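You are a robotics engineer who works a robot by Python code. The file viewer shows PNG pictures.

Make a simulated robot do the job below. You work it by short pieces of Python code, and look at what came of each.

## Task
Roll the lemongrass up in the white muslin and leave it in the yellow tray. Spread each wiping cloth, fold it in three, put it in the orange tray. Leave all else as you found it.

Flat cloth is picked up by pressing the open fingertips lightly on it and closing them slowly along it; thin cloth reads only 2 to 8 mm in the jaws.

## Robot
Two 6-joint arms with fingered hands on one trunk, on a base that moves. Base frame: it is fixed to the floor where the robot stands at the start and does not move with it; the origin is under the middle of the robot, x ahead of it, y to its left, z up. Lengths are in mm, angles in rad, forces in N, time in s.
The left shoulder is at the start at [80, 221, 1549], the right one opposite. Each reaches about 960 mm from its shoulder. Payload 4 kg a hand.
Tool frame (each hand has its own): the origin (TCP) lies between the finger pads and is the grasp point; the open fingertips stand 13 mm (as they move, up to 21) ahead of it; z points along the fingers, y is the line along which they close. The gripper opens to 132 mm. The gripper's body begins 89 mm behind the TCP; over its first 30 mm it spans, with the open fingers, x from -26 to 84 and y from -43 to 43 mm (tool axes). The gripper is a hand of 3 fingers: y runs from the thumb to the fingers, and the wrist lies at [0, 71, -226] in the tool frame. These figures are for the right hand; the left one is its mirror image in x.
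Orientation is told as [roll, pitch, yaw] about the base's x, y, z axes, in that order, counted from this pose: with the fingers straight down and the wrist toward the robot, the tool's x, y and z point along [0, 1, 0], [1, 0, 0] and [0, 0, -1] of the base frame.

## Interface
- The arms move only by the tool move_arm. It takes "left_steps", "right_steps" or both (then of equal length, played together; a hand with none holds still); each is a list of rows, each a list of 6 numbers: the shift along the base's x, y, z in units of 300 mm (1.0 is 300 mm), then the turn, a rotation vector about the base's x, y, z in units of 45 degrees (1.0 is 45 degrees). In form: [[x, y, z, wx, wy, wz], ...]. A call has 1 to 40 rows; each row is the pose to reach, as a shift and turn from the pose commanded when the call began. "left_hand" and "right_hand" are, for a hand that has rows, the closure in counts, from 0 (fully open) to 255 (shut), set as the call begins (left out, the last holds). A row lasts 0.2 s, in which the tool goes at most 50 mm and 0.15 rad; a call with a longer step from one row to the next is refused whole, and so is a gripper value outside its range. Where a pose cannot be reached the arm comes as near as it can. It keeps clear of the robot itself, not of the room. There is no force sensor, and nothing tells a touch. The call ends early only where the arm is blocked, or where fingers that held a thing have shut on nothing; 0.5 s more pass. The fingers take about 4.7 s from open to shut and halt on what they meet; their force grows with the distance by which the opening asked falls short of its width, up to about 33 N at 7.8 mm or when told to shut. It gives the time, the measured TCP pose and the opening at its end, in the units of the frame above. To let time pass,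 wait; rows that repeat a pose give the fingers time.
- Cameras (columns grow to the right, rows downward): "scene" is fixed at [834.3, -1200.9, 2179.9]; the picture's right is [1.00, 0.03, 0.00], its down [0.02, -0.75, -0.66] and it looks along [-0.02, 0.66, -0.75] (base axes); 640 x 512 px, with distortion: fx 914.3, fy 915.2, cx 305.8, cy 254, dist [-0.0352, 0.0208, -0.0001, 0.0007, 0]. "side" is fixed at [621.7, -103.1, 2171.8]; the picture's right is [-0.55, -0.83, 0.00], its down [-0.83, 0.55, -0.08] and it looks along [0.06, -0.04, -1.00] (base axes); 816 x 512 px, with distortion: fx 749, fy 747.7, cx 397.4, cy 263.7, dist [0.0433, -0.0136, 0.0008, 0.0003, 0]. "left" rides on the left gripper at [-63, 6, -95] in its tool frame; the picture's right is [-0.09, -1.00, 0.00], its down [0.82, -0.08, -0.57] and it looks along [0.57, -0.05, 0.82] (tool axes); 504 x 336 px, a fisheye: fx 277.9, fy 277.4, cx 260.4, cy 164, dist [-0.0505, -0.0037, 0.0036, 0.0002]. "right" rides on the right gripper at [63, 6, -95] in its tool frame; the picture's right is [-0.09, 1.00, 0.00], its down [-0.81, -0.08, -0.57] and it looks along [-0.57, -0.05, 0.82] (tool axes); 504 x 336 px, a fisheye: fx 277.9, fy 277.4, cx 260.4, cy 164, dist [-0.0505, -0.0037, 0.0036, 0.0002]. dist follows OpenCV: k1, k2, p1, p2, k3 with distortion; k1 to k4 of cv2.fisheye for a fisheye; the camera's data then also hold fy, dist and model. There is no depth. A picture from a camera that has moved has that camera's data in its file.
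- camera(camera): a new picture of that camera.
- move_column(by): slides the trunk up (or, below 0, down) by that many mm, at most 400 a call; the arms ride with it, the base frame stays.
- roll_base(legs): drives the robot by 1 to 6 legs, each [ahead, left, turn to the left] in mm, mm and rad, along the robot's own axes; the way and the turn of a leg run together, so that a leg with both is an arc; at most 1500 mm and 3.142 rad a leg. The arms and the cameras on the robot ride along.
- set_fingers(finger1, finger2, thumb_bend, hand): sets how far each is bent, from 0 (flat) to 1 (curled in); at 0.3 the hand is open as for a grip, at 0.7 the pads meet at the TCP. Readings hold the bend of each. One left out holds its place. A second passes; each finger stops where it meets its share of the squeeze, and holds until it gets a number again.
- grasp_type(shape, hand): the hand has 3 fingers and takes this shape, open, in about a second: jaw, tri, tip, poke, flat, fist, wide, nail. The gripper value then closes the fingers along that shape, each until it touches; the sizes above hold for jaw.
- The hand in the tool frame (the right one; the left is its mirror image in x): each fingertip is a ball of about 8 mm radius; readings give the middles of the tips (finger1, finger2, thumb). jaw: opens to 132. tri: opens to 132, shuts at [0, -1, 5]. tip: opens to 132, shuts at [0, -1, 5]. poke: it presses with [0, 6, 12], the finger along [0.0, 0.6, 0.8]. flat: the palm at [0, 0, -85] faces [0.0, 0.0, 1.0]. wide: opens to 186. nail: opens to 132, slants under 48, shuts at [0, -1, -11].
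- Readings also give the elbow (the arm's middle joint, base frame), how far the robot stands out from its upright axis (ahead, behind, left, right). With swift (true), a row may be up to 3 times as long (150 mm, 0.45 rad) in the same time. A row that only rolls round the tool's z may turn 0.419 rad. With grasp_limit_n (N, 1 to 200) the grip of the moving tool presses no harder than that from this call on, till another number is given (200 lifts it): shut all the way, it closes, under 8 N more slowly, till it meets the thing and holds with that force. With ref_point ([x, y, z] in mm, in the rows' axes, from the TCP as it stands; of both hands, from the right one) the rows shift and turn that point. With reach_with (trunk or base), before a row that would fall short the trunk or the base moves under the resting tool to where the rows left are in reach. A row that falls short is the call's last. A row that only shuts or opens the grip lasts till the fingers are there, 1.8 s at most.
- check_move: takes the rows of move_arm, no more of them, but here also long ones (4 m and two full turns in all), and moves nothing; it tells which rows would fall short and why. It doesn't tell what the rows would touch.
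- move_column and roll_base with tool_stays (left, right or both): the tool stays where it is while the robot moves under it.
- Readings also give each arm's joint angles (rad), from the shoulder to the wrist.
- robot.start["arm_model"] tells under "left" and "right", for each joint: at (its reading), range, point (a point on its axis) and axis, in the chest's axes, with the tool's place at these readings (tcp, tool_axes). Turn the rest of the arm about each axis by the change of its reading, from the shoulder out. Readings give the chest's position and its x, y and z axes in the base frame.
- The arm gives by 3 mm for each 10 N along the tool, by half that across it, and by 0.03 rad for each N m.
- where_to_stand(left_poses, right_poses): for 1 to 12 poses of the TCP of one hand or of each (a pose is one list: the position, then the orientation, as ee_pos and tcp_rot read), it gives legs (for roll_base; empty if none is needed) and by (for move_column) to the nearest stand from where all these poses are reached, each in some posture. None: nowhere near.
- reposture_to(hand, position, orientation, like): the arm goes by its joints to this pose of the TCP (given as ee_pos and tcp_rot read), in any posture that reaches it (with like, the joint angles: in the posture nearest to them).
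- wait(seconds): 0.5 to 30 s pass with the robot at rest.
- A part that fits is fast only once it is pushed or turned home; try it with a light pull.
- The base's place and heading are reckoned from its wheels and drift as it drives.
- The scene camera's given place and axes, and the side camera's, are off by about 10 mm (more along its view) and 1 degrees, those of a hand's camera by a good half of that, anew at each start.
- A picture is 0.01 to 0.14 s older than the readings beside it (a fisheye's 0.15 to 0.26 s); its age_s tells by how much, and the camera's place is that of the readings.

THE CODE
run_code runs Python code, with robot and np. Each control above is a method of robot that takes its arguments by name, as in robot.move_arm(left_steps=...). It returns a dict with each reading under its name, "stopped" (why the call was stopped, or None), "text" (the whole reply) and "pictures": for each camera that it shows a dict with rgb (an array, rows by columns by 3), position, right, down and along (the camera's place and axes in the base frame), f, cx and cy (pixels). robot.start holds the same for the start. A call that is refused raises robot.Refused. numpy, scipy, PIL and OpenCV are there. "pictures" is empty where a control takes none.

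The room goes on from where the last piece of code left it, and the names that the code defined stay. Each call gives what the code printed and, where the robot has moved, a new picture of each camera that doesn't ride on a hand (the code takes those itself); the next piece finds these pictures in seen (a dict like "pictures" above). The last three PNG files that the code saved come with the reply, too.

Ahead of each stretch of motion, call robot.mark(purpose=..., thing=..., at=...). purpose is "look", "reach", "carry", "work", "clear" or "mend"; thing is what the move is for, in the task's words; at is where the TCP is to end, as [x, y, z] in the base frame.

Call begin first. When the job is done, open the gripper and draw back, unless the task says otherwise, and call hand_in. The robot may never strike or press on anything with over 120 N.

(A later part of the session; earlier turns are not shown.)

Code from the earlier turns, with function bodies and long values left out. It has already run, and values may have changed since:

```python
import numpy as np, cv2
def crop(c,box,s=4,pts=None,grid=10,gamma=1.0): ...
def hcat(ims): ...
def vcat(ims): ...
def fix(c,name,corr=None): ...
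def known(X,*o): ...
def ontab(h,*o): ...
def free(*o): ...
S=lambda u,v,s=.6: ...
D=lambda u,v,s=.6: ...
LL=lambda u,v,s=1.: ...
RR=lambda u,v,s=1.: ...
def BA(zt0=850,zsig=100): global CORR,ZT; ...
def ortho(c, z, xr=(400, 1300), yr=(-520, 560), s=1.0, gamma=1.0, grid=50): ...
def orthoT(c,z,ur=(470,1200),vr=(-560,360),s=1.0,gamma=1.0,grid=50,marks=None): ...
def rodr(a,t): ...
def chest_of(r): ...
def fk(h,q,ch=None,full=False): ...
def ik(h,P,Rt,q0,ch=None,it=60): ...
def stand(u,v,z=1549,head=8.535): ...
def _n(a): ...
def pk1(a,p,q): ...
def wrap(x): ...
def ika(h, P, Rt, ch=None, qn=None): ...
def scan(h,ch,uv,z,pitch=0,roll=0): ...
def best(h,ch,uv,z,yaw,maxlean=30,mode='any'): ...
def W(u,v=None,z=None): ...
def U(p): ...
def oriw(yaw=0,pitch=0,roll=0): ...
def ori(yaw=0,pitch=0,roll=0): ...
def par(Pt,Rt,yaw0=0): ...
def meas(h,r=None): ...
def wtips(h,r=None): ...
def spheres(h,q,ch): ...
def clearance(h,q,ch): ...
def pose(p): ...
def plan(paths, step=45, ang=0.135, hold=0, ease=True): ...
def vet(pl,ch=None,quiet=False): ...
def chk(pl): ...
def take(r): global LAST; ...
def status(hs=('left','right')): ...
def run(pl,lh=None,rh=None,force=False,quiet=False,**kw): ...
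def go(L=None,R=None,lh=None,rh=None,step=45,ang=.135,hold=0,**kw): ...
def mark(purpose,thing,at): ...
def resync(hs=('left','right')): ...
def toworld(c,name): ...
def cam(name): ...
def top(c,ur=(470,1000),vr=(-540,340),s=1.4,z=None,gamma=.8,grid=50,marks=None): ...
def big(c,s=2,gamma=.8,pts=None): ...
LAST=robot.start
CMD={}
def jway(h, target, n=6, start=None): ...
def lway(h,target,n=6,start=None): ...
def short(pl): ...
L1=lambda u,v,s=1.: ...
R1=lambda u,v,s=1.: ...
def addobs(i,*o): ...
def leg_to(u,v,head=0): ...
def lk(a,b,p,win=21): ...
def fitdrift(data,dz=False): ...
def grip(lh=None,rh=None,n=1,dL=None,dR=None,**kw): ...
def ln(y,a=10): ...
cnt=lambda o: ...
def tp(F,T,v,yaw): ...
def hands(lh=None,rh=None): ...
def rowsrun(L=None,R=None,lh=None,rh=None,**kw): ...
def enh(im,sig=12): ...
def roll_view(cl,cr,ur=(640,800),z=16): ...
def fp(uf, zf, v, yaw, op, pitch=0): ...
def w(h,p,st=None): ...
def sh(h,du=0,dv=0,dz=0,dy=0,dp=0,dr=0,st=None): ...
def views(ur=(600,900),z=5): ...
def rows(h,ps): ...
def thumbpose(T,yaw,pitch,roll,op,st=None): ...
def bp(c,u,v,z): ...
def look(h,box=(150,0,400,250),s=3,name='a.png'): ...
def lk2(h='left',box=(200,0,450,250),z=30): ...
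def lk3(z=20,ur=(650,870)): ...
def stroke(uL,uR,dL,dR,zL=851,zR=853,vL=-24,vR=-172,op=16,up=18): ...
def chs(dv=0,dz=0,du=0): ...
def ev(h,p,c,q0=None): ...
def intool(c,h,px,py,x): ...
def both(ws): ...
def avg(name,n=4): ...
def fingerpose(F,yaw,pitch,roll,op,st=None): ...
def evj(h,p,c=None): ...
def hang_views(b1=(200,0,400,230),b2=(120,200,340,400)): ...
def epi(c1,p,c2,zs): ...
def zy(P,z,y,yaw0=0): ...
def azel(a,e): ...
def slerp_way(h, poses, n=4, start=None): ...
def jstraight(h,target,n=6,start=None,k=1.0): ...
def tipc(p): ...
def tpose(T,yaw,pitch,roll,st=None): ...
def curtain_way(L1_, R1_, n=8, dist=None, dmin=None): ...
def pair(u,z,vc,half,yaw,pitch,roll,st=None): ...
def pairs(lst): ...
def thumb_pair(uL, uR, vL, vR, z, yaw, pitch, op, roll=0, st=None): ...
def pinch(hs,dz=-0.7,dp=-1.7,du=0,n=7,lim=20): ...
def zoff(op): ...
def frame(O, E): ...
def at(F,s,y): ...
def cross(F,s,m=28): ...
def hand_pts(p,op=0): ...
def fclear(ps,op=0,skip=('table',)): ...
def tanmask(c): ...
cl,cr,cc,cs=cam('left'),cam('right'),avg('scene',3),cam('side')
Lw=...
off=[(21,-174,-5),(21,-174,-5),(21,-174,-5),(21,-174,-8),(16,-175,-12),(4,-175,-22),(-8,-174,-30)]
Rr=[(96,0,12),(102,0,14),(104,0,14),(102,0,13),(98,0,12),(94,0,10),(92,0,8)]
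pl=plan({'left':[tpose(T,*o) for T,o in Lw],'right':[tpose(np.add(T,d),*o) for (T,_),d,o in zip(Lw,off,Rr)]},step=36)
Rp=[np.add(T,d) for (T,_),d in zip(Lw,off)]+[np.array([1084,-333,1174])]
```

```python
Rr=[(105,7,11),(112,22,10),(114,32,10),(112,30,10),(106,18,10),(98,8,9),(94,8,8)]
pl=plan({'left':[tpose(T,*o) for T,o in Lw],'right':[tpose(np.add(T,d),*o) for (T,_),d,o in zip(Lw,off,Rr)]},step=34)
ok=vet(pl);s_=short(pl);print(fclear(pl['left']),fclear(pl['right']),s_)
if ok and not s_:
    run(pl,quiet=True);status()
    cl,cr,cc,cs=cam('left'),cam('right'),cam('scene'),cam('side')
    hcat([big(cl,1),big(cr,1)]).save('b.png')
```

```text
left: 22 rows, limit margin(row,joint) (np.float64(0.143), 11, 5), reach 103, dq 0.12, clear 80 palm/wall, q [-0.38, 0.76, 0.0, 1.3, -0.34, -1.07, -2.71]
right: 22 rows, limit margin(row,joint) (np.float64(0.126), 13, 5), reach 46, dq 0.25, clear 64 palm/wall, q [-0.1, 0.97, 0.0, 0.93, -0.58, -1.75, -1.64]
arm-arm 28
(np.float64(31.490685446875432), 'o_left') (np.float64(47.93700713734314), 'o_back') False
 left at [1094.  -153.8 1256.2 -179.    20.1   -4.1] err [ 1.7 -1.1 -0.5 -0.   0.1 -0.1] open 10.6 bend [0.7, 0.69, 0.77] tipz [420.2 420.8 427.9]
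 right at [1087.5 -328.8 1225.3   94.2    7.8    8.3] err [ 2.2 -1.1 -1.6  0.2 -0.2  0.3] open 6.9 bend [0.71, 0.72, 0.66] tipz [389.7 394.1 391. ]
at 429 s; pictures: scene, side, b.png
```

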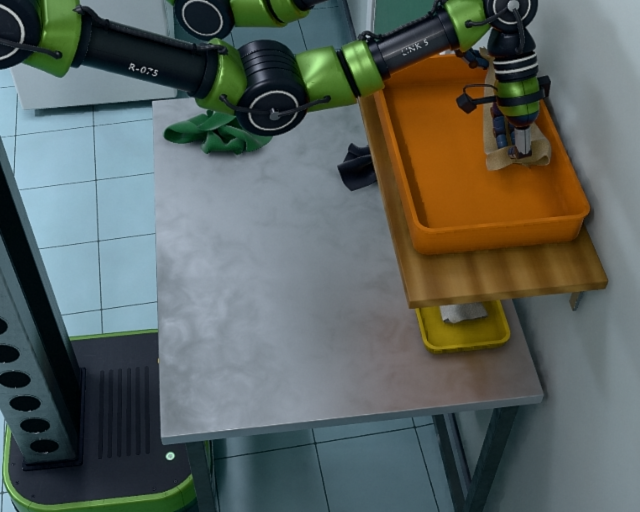

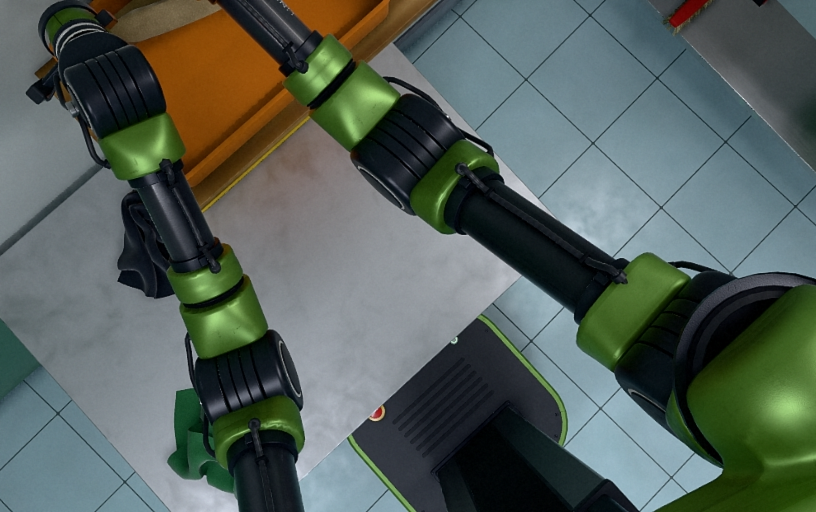

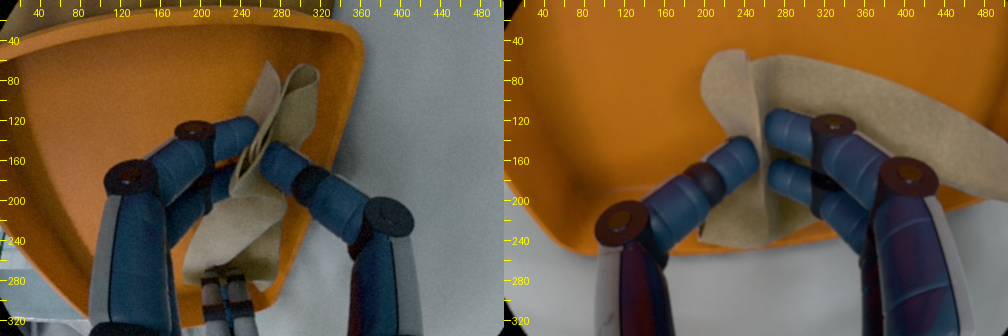

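```python
cl,cr,cc=avg('left',3),avg('right',3),avg('scene',3)
hcat([top(cl,(890,1190),(-500,-70),2,z=1163,grid=20,gamma=.7),top(cc,(890,1190),(-500,-70),2,z=1163,grid=20,gamma=.7)]).save('a.png')
hcat([crop(cl,(160,0,380,300),3,grid=20,gamma=.7),enh(crop(cc,(450,40,600,200),6,grid=10))]).save('b.png')
```

```text
at 432 s; pictures: a.png, b.png
```

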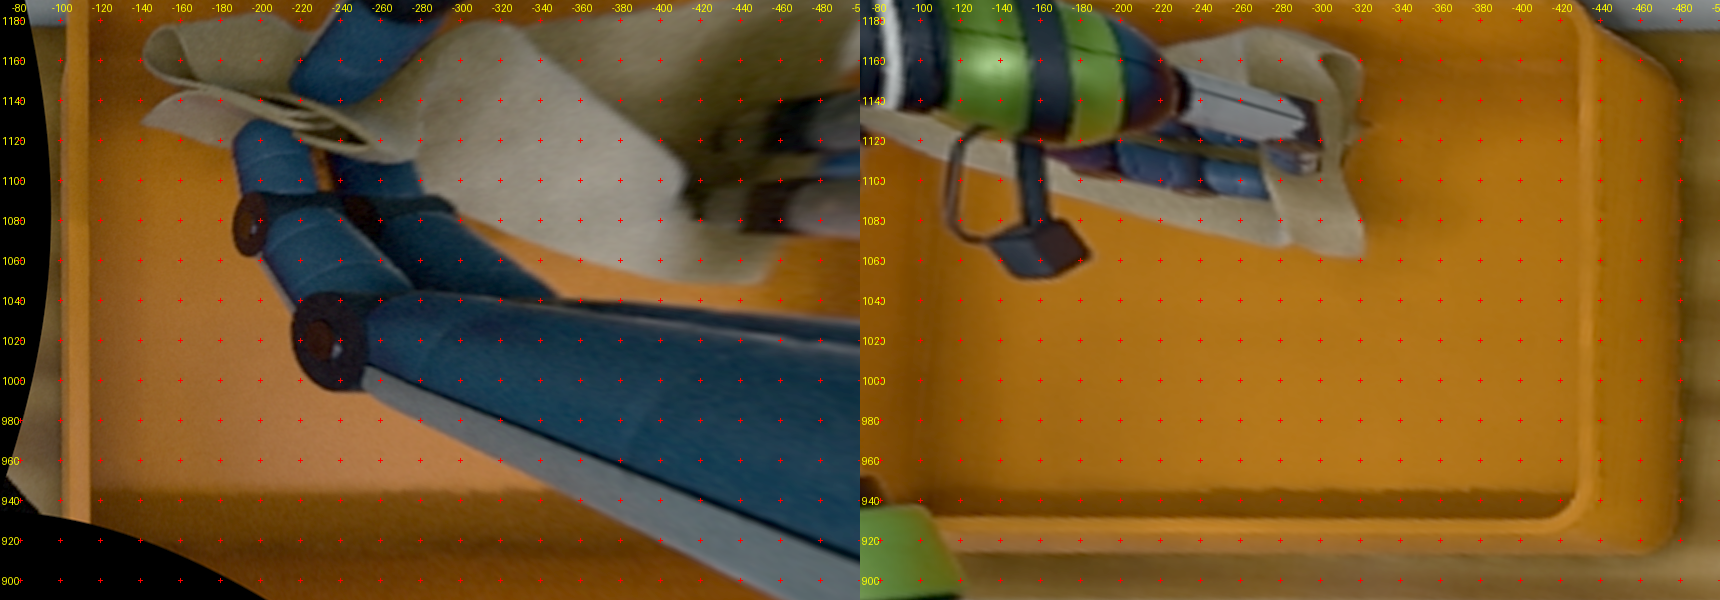

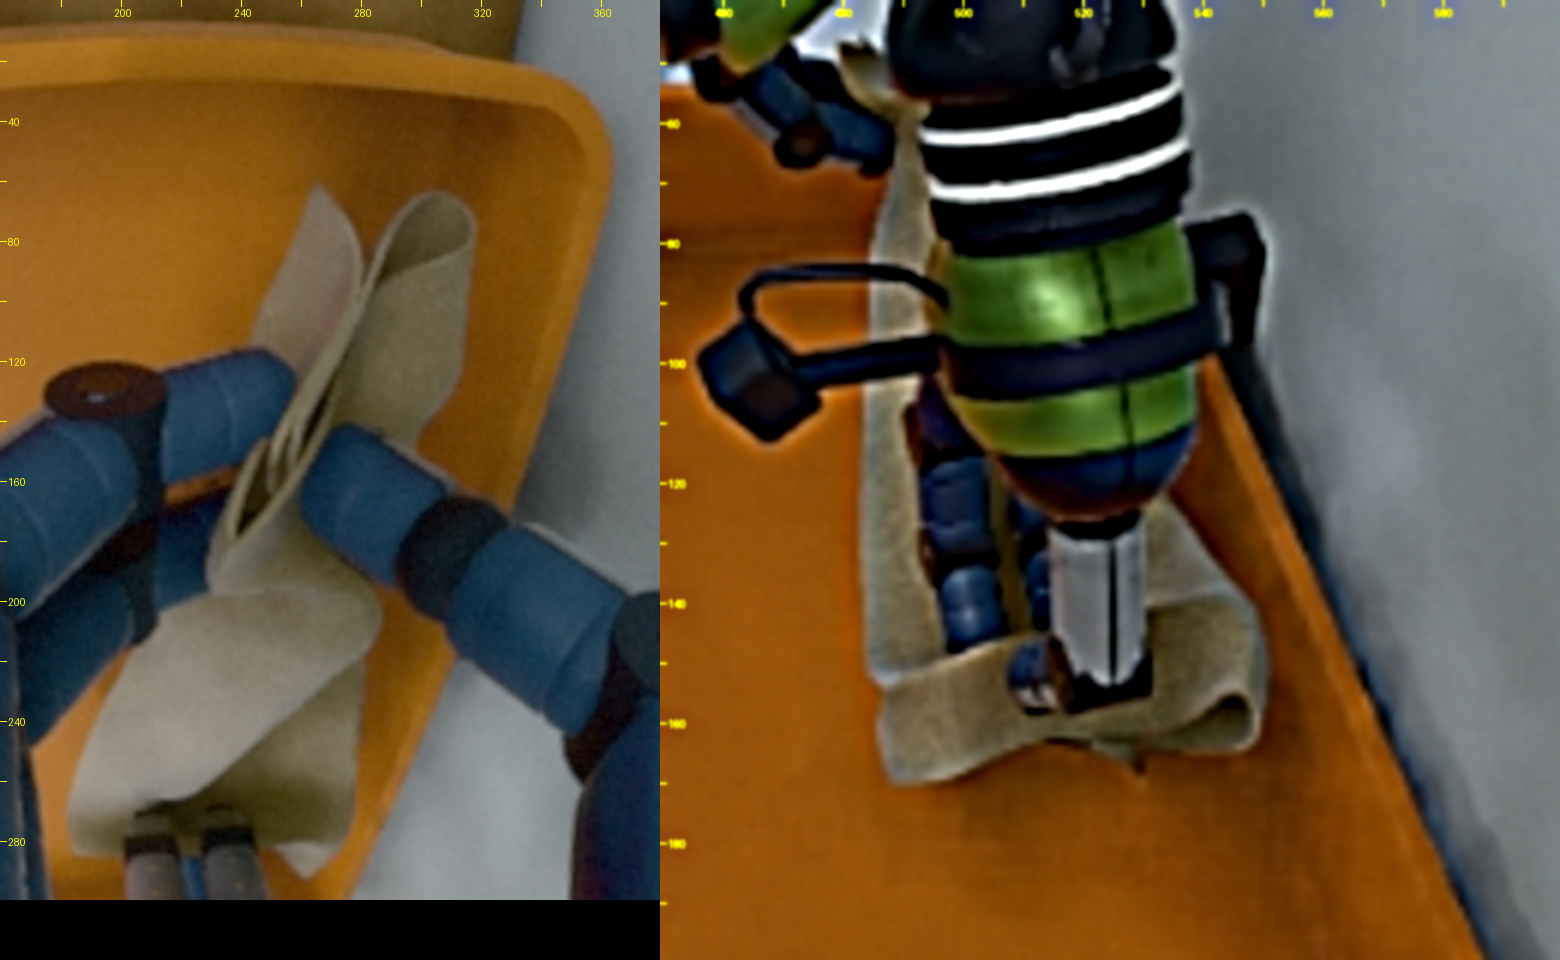

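```python
Lp=[((1096,-166,1238),(-179,20,-4)),((1082,-172,1215),(-179,22,-3)),((1066,-164,1197),(-179,24,-2)),((1056,-156,1186),(-179,25,-2))]
Rp=[((1083,-341,1210),(93,6,6)),((1082,-349,1197),(92,5,3)),((1082,-343,1185),(91,4,1)),((1082,-336,1177),(90.5,4,0))]
pl=plan({'left':[tpose(T,*o) for T,o in Lp],'right':[tpose(T,*o) for T,o in Rp]},step=11)
ok=vet(pl);s_=short(pl);print(fclear(pl['left']),fclear(pl['right']),s_)
if ok and not s_:
    run(pl,quiet=True);status();print(wtips('right'),wtips('left'))
    cl,cr,cc=cam('left'),cam('right'),avg('scene',3)
    hcat([crop(cl,(160,0,420,300),3,grid=20,gamma=.7),crop(cr,(130,20,450,300),3,grid=20,gamma=.7)]).save('b.png')
    enh(crop(cc,(450,60,600,220),6,grid=10)).save('a.png')
```

```text
left: 9 rows, limit margin(row,joint) (np.float64(0.309), 0, 6), reach 99, dq 0.03, clear 34 cam/o_left, q [-0.44, 0.55, 0.0, 1.44, -0.48, -0.95, -2.61]
right: 9 rows, limit margin(row,joint) (np.float64(0.245), 0, 5), reach 23, dq 0.04, clear 59 palm/wall, q [-0.14, 1.01, 0.0, 0.71, -0.71, -1.71, -1.53]
arm-arm 25
(np.float64(11.70904803772828), 'shelf') (np.float64(6.157475597324492), 'shelf') False
 left at [1055.1 -156.2 1190.5 -179.    25.    -2.2] err [ 1.2 -0.4 -0.  -0.  -0.  -0.2] open 10.6 bend [0.7, 0.69, 0.77] tipz [354.2 353.9 362.7]
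 right at [1084.4 -336.1 1181.8   90.7    3.9    0. ] err [ 2.8 -0.1 -0.2  0.2 -0.1  0. ] open 6.9 bend [0.72, 0.72, 0.66] tipz [347.2 349.1 349. ]
[[1073.  -331.5 1177.1]
 [1096.6 -331.7 1178.9]
 [1084.9 -348.1 1178.9]] [[1047.7 -144.6 1184. ]
 [1046.4 -168.7 1183.8]
 [1061.3 -156.2 1192.6]]
at 437 s; pictures: scene, side, b.png, a.png
```

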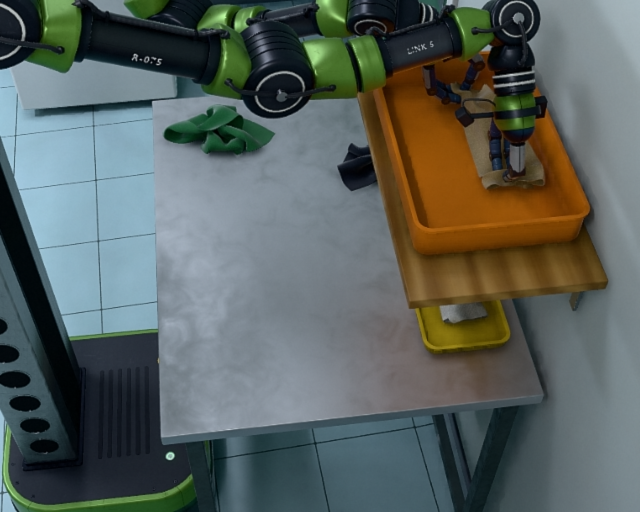

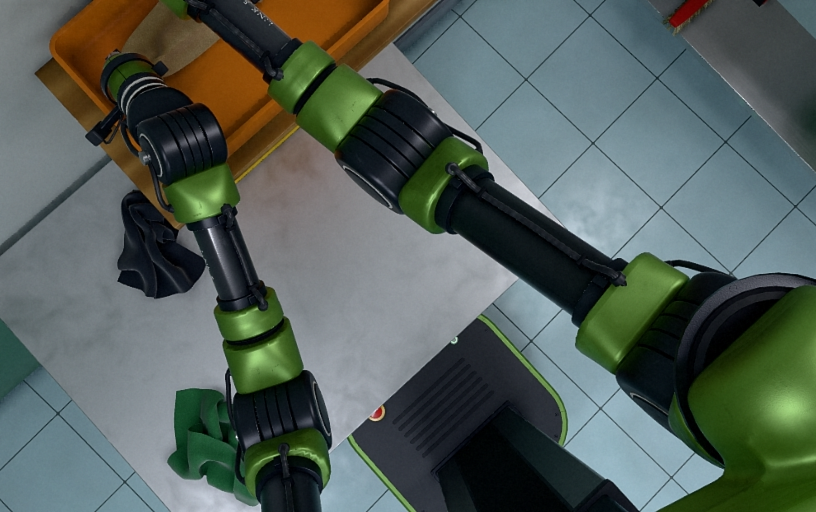

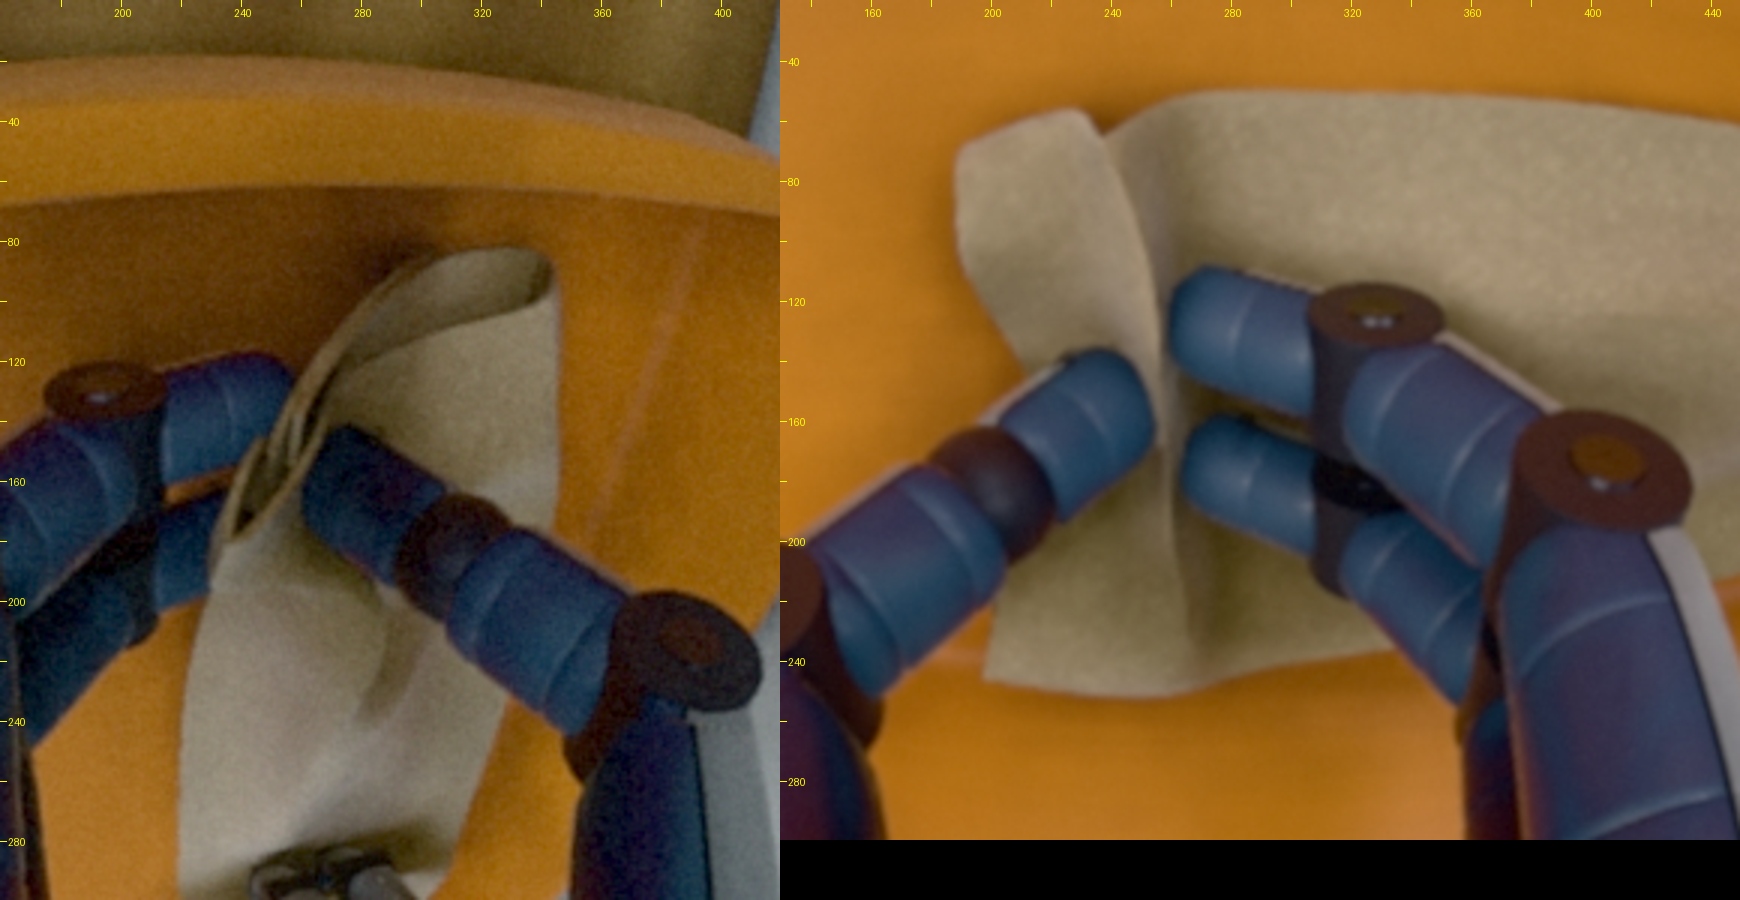

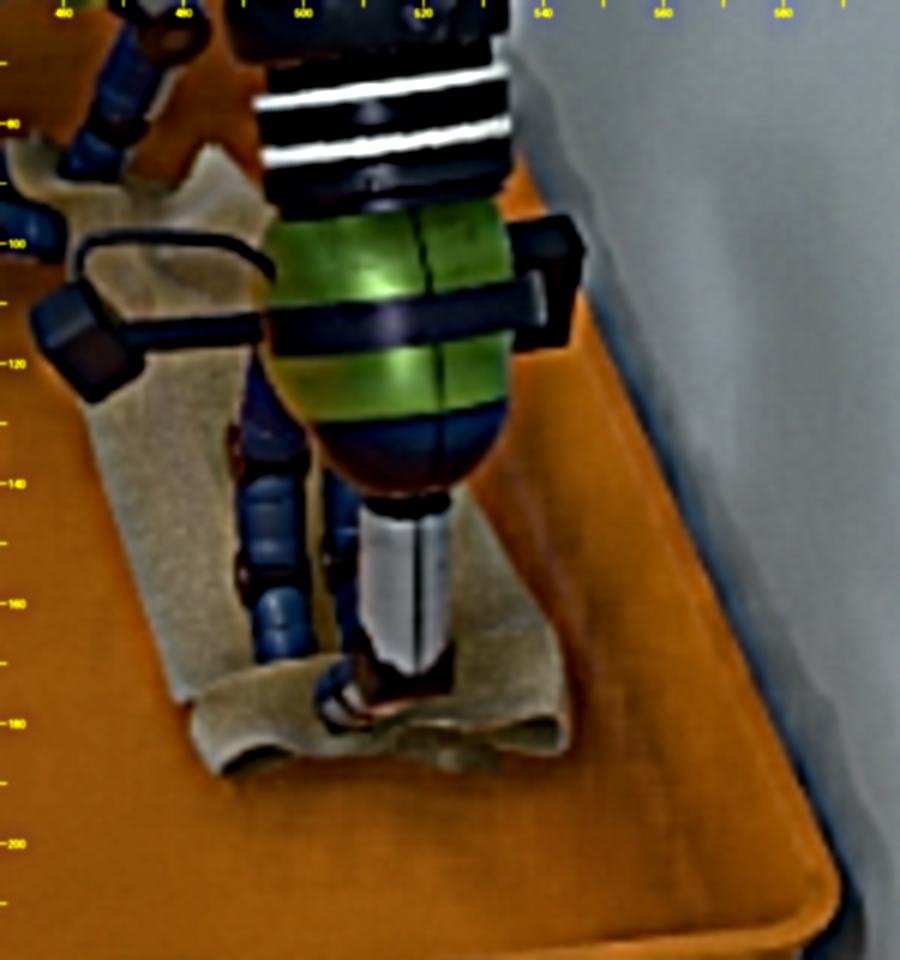

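```python
mark('clear','folded tan wiping cloth in the orange tray',(1082,-356,1182))
n=7;a=np.linspace(0,1,n+1)[1:]
r0=CMD['right'].copy();l0=CMD['left'].copy()
pl={'right':np.array([r0+np.r_[0,-19*min(1,x*1.1),-.8,0,0,-1.5*x] for x in a]),'left':np.array([l0+np.r_[-15*x,0,2*x,0,-8*x,0] for x in a])}
run(pl,lh=cnt(42),rh=cnt(44))
cl,cr,cc=cam('left'),cam('right'),avg('scene',3)
hcat([crop(cl,(160,0,420,300),3,grid=20,gamma=.7),crop(cr,(130,20,450,300),3,grid=20,gamma=.7)]).save('b.png')
enh(crop(cc,(430,60,600,220),6,grid=10)).save('a.png')
```

```text
right: 7 rows, limit margin(row,joint) (np.float64(0.303), 0, 5), reach 21, dq 0.00, clear 59 palm/wall, q [-0.12, 1.01, 0.0, 0.71, -0.73, -1.7, -1.54]
left: 7 rows, limit margin(row,joint) (np.float64(0.326), 6, 6), reach 128, dq 0.02, clear 36 cam/o_left, q [-0.43, 0.6, 0.0, 1.42, -0.39, -1.1, -2.68]
arm-arm 30
t 438.5 chest [ 314.3 -134.8 1559.6]
 right at [1084.  -354.8 1182.4   90.5    4.1   -0.9] err [2.3 0.2 1.2 0.  0.1 0.6] open 43.9 bend [0.56, 0.57, 0.56] tipz [344.9 346.9 349.1]
 left at [1039.4 -155.1 1192.5 -178.9   17.2   -2. ] err [ 0.5  0.7 -0.   0.1  0.2  0. ] open 43.2 bend [0.57, 0.57, 0.57] tipz [347.2 349.6 368.1]
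at 439 s; pictures: scene, side, b.png, a.png
```

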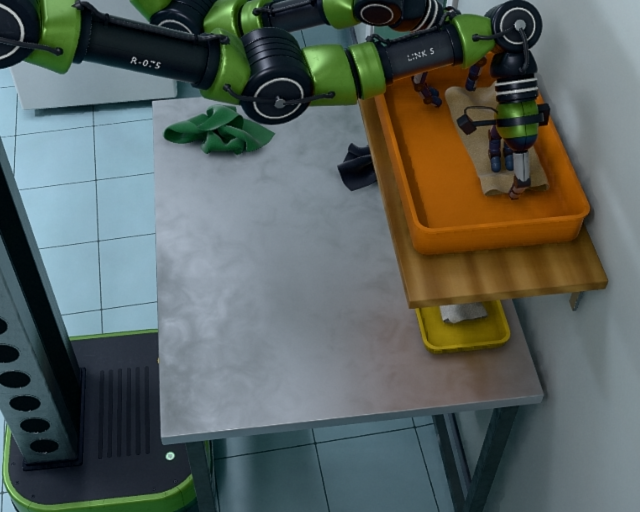

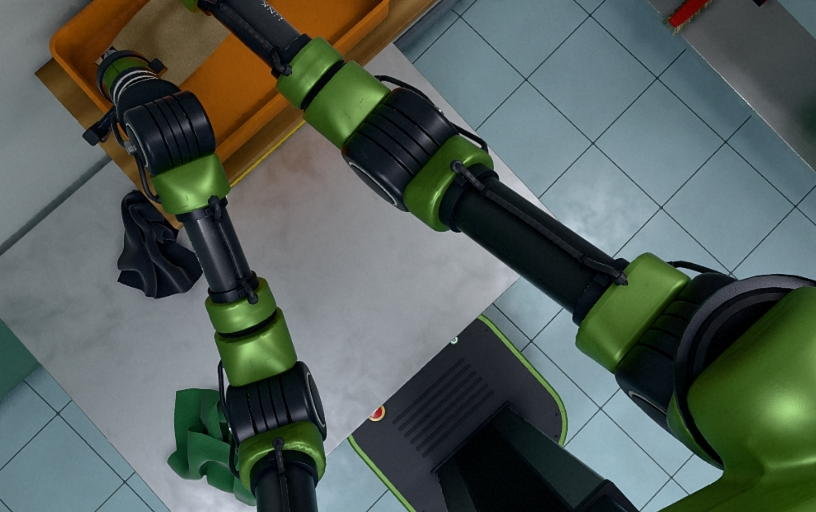

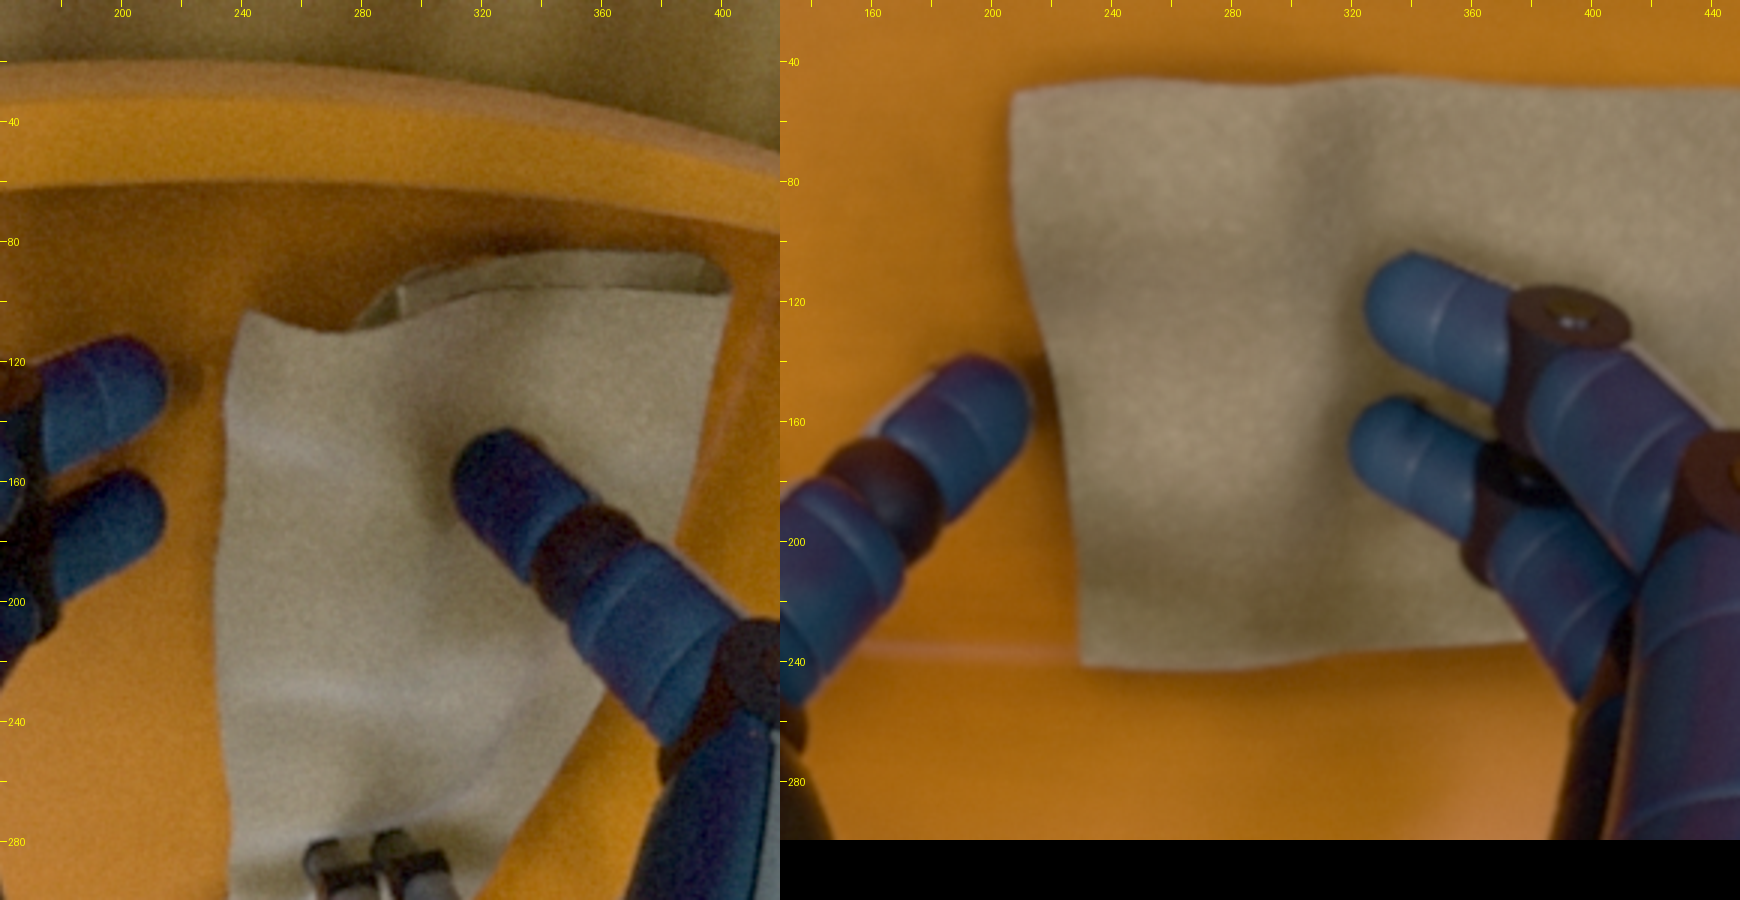

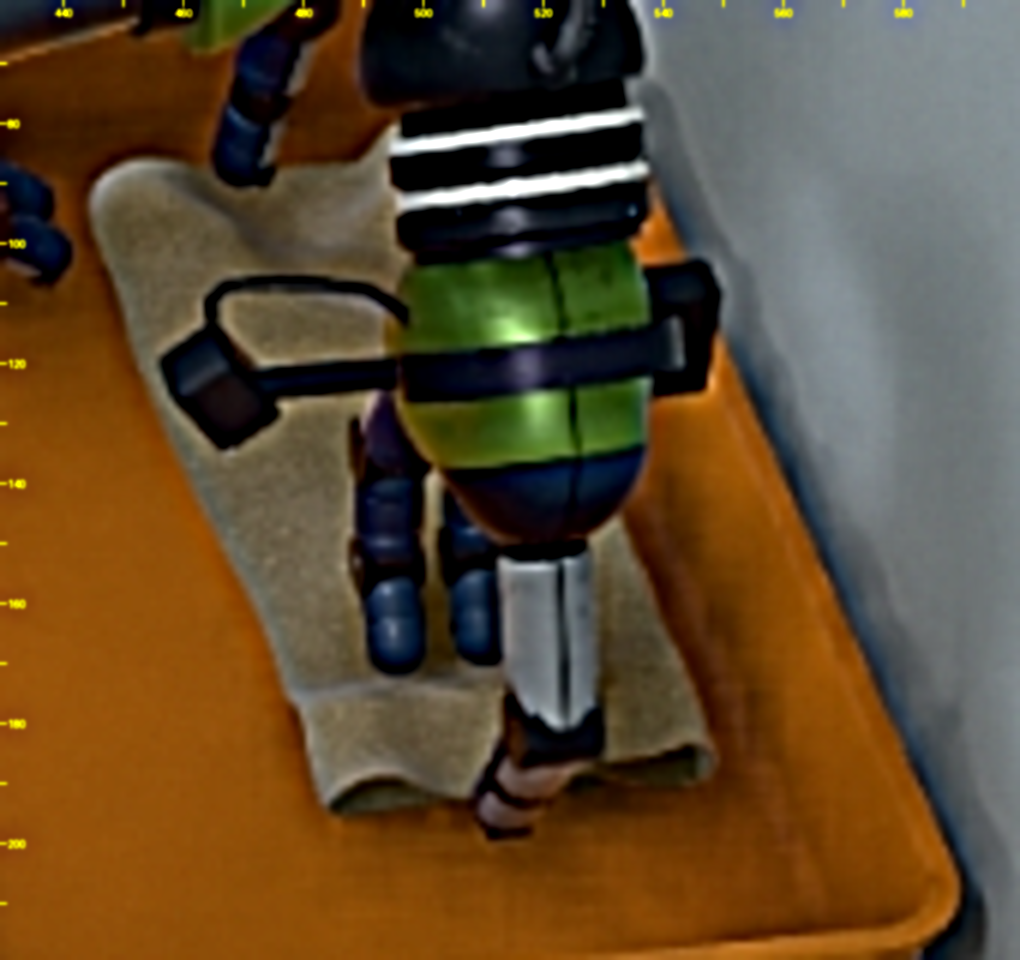

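```python
Lw=[(1030,-150,1232,-178,16,-2),(975,-115,1275,-175,12,-5),(880,-30,1275,-170,8,-12),(815,50,1215,-165,6,-20)]
Rw=[(1078,-356,1222,94,8,2),(1020,-350,1268,112,14,8),(900,-325,1272,136,16,18),(815,-300,1200,150,12,28)]
pl=plan({'left':Lw,'right':Rw},step=40)
ok=vet(pl);s_=short(pl);print(fclear(pl['left'],42),fclear(pl['right'],44),s_)
if ok and not s_:
    mark('clear','folded tan wiping cloth in the orange tray',Lw[-1])
    run(pl,quiet=True);status()
    cl,cr,cc,cs=cam('left'),cam('right'),avg('scene',4),avg('side',4)
    hcat([big(cl,1),big(cr,1)]).save('b.png')
    hcat([top(cs,(890,1190),(-500,-70),2,z=1172,grid=20,gamma=.7),top(cc,(890,1190),(-500,-70),2,z=1172,grid=20,gamma=.7)]).save('a.png')
```

```text
left: 10 rows, limit margin(row,joint) (np.float64(0.259), 3, 6), reach 144, dq 0.12, clear 78 palm/o_left, q [0.07, 0.12, 0.0, 2.31, 0.14, -1.65, -2.74]
right: 10 rows, limit margin(row,joint) (np.float64(0.237), 2, 5), reach 53, dq 0.26, clear 70 palm/wall, q [0.05, 0.03, 0.0, 2.31, 0.08, -1.55, -2.44]
arm-arm 44
(np.float64(19.587259294565058), 'o_left') (np.float64(23.56583419748204), 'o_front') False
 left at [ 814.3   49.9 1215.4 -165.2    6.1  -19.8] err [-0.7 -0.1  0.4 -0.2  0.1  0.2] open 43.0 bend [0.57, 0.57, 0.57] tipz [374.9 384.4 382.1]
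 right at [ 815.1 -300.1 1199.6  149.7   12.    28.2] err [ 0.1 -0.1 -0.4 -0.3  0.   0.2] open 44.4 bend [0.57, 0.57, 0.56] tipz [361.8 373.3 364.3]
at 442 s; pictures: scene, side, b.png, a.png
```

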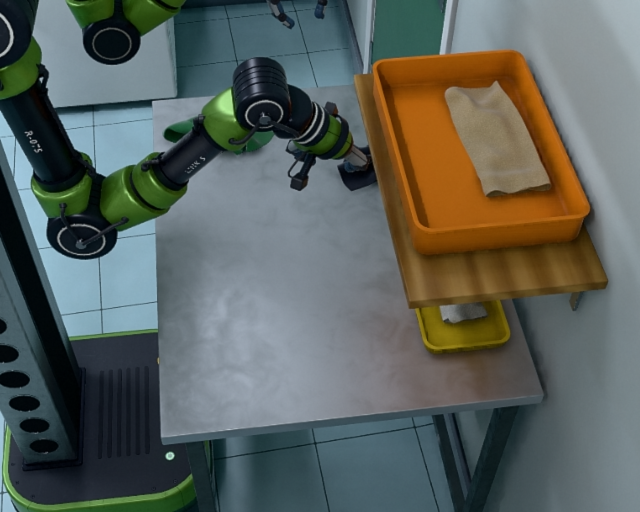

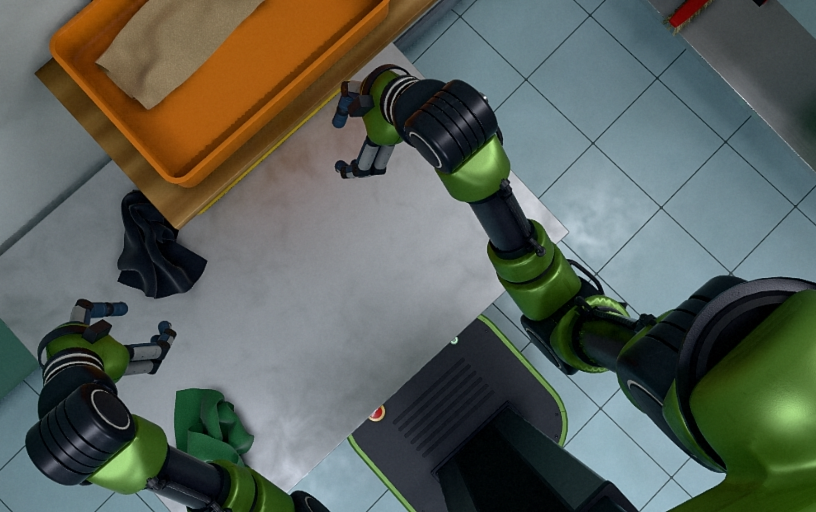

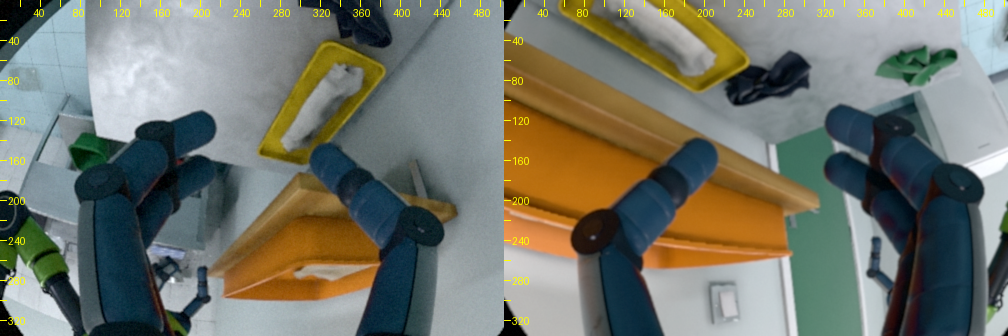

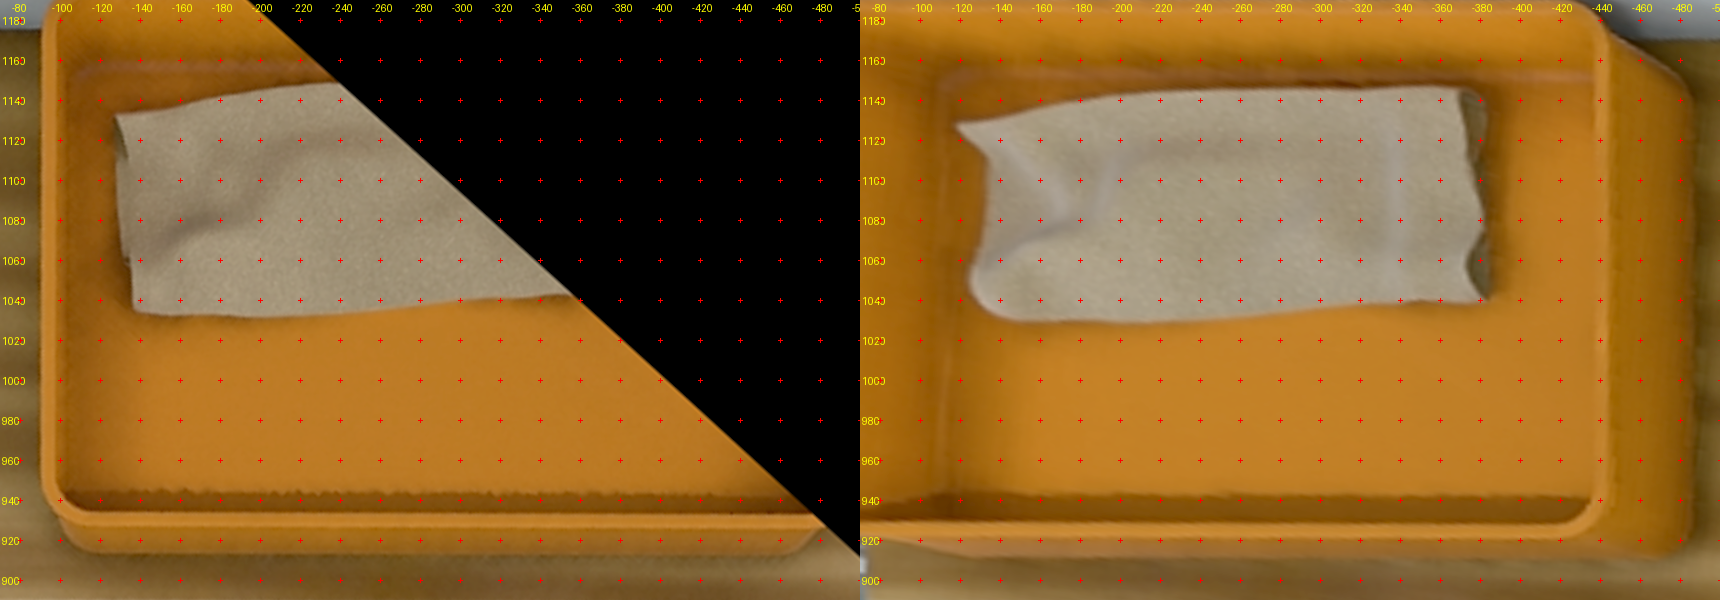

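```python
cs=avg('side',8);cc=avg('scene',6);cr=avg('right',4);cl=avg('left',4)
hcat([crop(cs,(105,180,220,310),7,grid=10,gamma=.45),crop(cr,(210,35,320,120),7,grid=10,gamma=.45)]).save('a.png')
hcat([top(cs,(860,1120),(-80,160),3,grid=20,gamma=.45),crop(cl,(320,0,410,60),8,grid=10,gamma=.45)]).save('b.png')
```

```text
at 442 s; pictures: a.png, b.png
```

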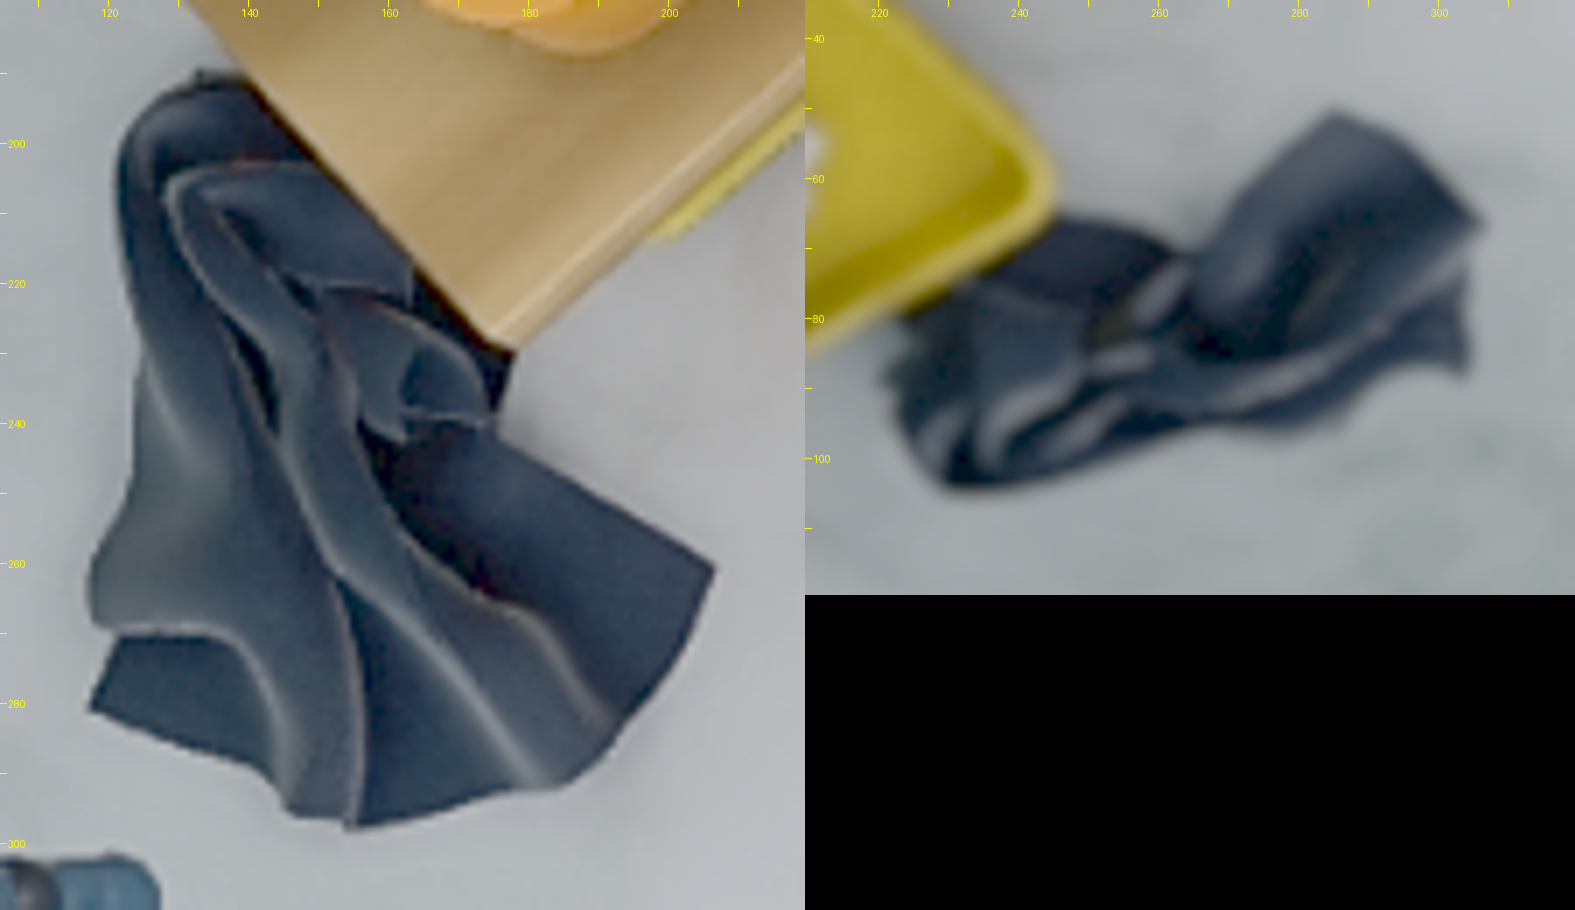

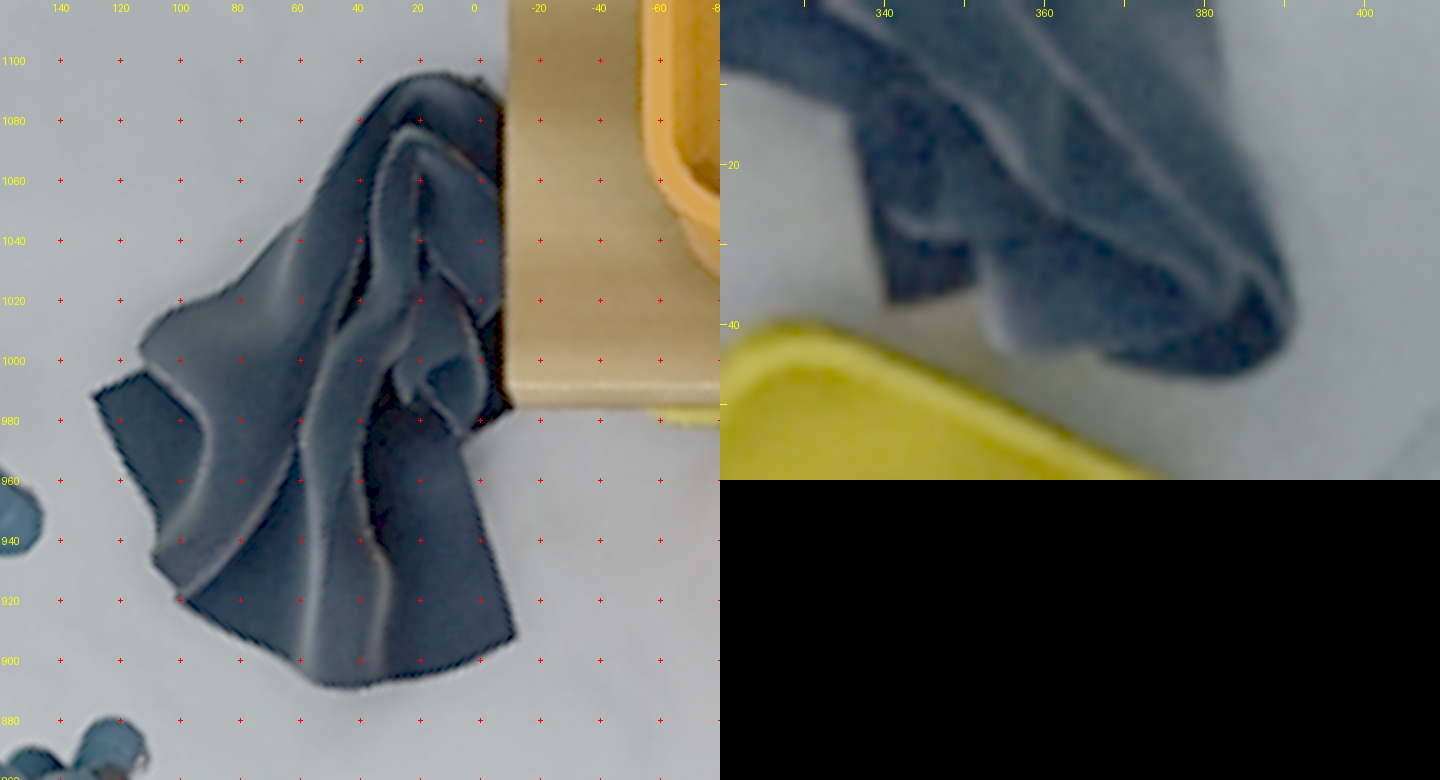

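```python
a_=azel(16,0)[:2];n_=np.array([-a_[1],a_[0]]);C1=np.array([908,-12.])
Pn=C1+(6+25)*a_+19*n_;RN=np.r_[Pn,833.4,196,-.8,0];print(RN)
for dz in(0,-60,-90,-120,-150,-180):
    ch=chs(dz=dz);q,mg,rs=ika('right',*pose(RN),ch);print(dz,round(mg,2),round(rs),clearance('right',q,ch),np.round(q,2),np.round(spheres('right',q,ch)[0][0]))
```

```text
[932.6  14.8 833.4 196.   -0.8   0. ]
0 0.18 -57 (np.float64(2.280262806060634), 'wrist/shelf') [-0.6  0.8  0.   0.2 -0.6 -0.4 -2.3] [ 619. -185. 1318.]
-60 0.18 -19 (np.float64(16.601661229510697), 'wrist/shelf') [-0.6  0.8  0.   0.2 -0.5 -0.4 -2.4] [ 631. -176. 1276.]
-90 0.18 -2 (np.float64(27.79858308552052), 'wrist/shelf') [-0.6  0.9  0.   0.2 -0.5 -0.5 -2.4] [ 637. -172. 1256.]
-120 0.4 15 (np.float64(29.82148300026107), 'wrist/shelf') [-0.6  0.7  0.   0.6 -0.3 -0.7 -2.6] [ 607. -194. 1180.]
-150 0.34 30 (np.float64(30.21021528613437), 'wrist/shelf') [-0.6  0.7  0.   0.8 -0.3 -0.8 -2.7] [ 596. -202. 1137.]
-180 0.3 45 (np.float64(30.50803051686914), 'wrist/shelf') [-0.6  0.6  0.   0.9 -0.3 -0.9 -2.7] [ 591. -205. 1101.]
at 442 s; pictures: none, as the robot has not moved
```

```python
print(fclear([CMD['right']+np.r_[0,0,-d,0,0,0] for d in range(0,160,10)],44),min(clearance('right',np.array(LAST['right_joint angles']),chs(dz=-d)) for d in range(0,160,10)))
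mark('reach','corner of the navy wiping cloth',RN)
r=take(robot.move_column(by=-150));print(r['stopped'],U(r['chest position']))
for h in CMD: CMD[h][2]-=150
status()
hov=RN.copy();hov[2]=862
pl=plan({'left':[(790,130,1045,-160,5,-30),(760,200,1020,-155,5,-40),(745,235,1005,-150,5,-48)],'right':[(832,-190,975,166,8,18),(885,-60,905,186,3,6),tuple(hov)]},step=42)
ok=vet(pl);s_=short(pl);print(fclear(pl['right'],44),s_)
if ok and not s_:
    run(pl,rh=cnt(32),lh=cnt(56),quiet=True);status()
    cr=avg('right',3)
    hcat([top(cr,(870,1010),(-50,90),6,z=ZT+2,grid=20,gamma=.5,marks=wtips('right')),crop(cr,(100,20,420,300),3,grid=20,gamma=.5)]).save('b.png')
```

```text
(np.float64(19.943108311063725), 'shelf') (np.float64(55.14278806921175), 'palm/shelf')
None [ 312.8 -134.7 1409.2]
 left at [ 814.6   50.  1065.9 -165.2    6.1  -19.8] err [-0.4 -0.   0.9 -0.2  0.1  0.2] open 43.0 bend [0.57, 0.57, 0.57] tipz [225.4 234.9 232.6]
 right at [ 815.8 -300.1 1050.   149.7   12.    28.2] err [ 0.8 -0.1  0.  -0.3  0.   0.2] open 44.4 bend [0.57, 0.57, 0.56] tipz [212.2 223.7 214.7]
left: 10 rows, limit margin(row,joint) (np.float64(0.12), 7, 6), reach 257, dq 0.10, clear 151 palm/shelf, q [0.81, 0.12, 0.0, 1.96, 0.77, -1.75, -2.87]
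right: 10 rows, limit margin(row,joint) (np.float64(0.298), 0, 3), reach 45, dq 0.29, clear -2 wrist/shelf, q [-0.63, 0.64, 0.0, 0.92, -0.27, -0.92, -2.7]
arm-arm 232
(np.float64(60.33228054892746), 'shelf') False
at 444 s; pictures: scene, side
```

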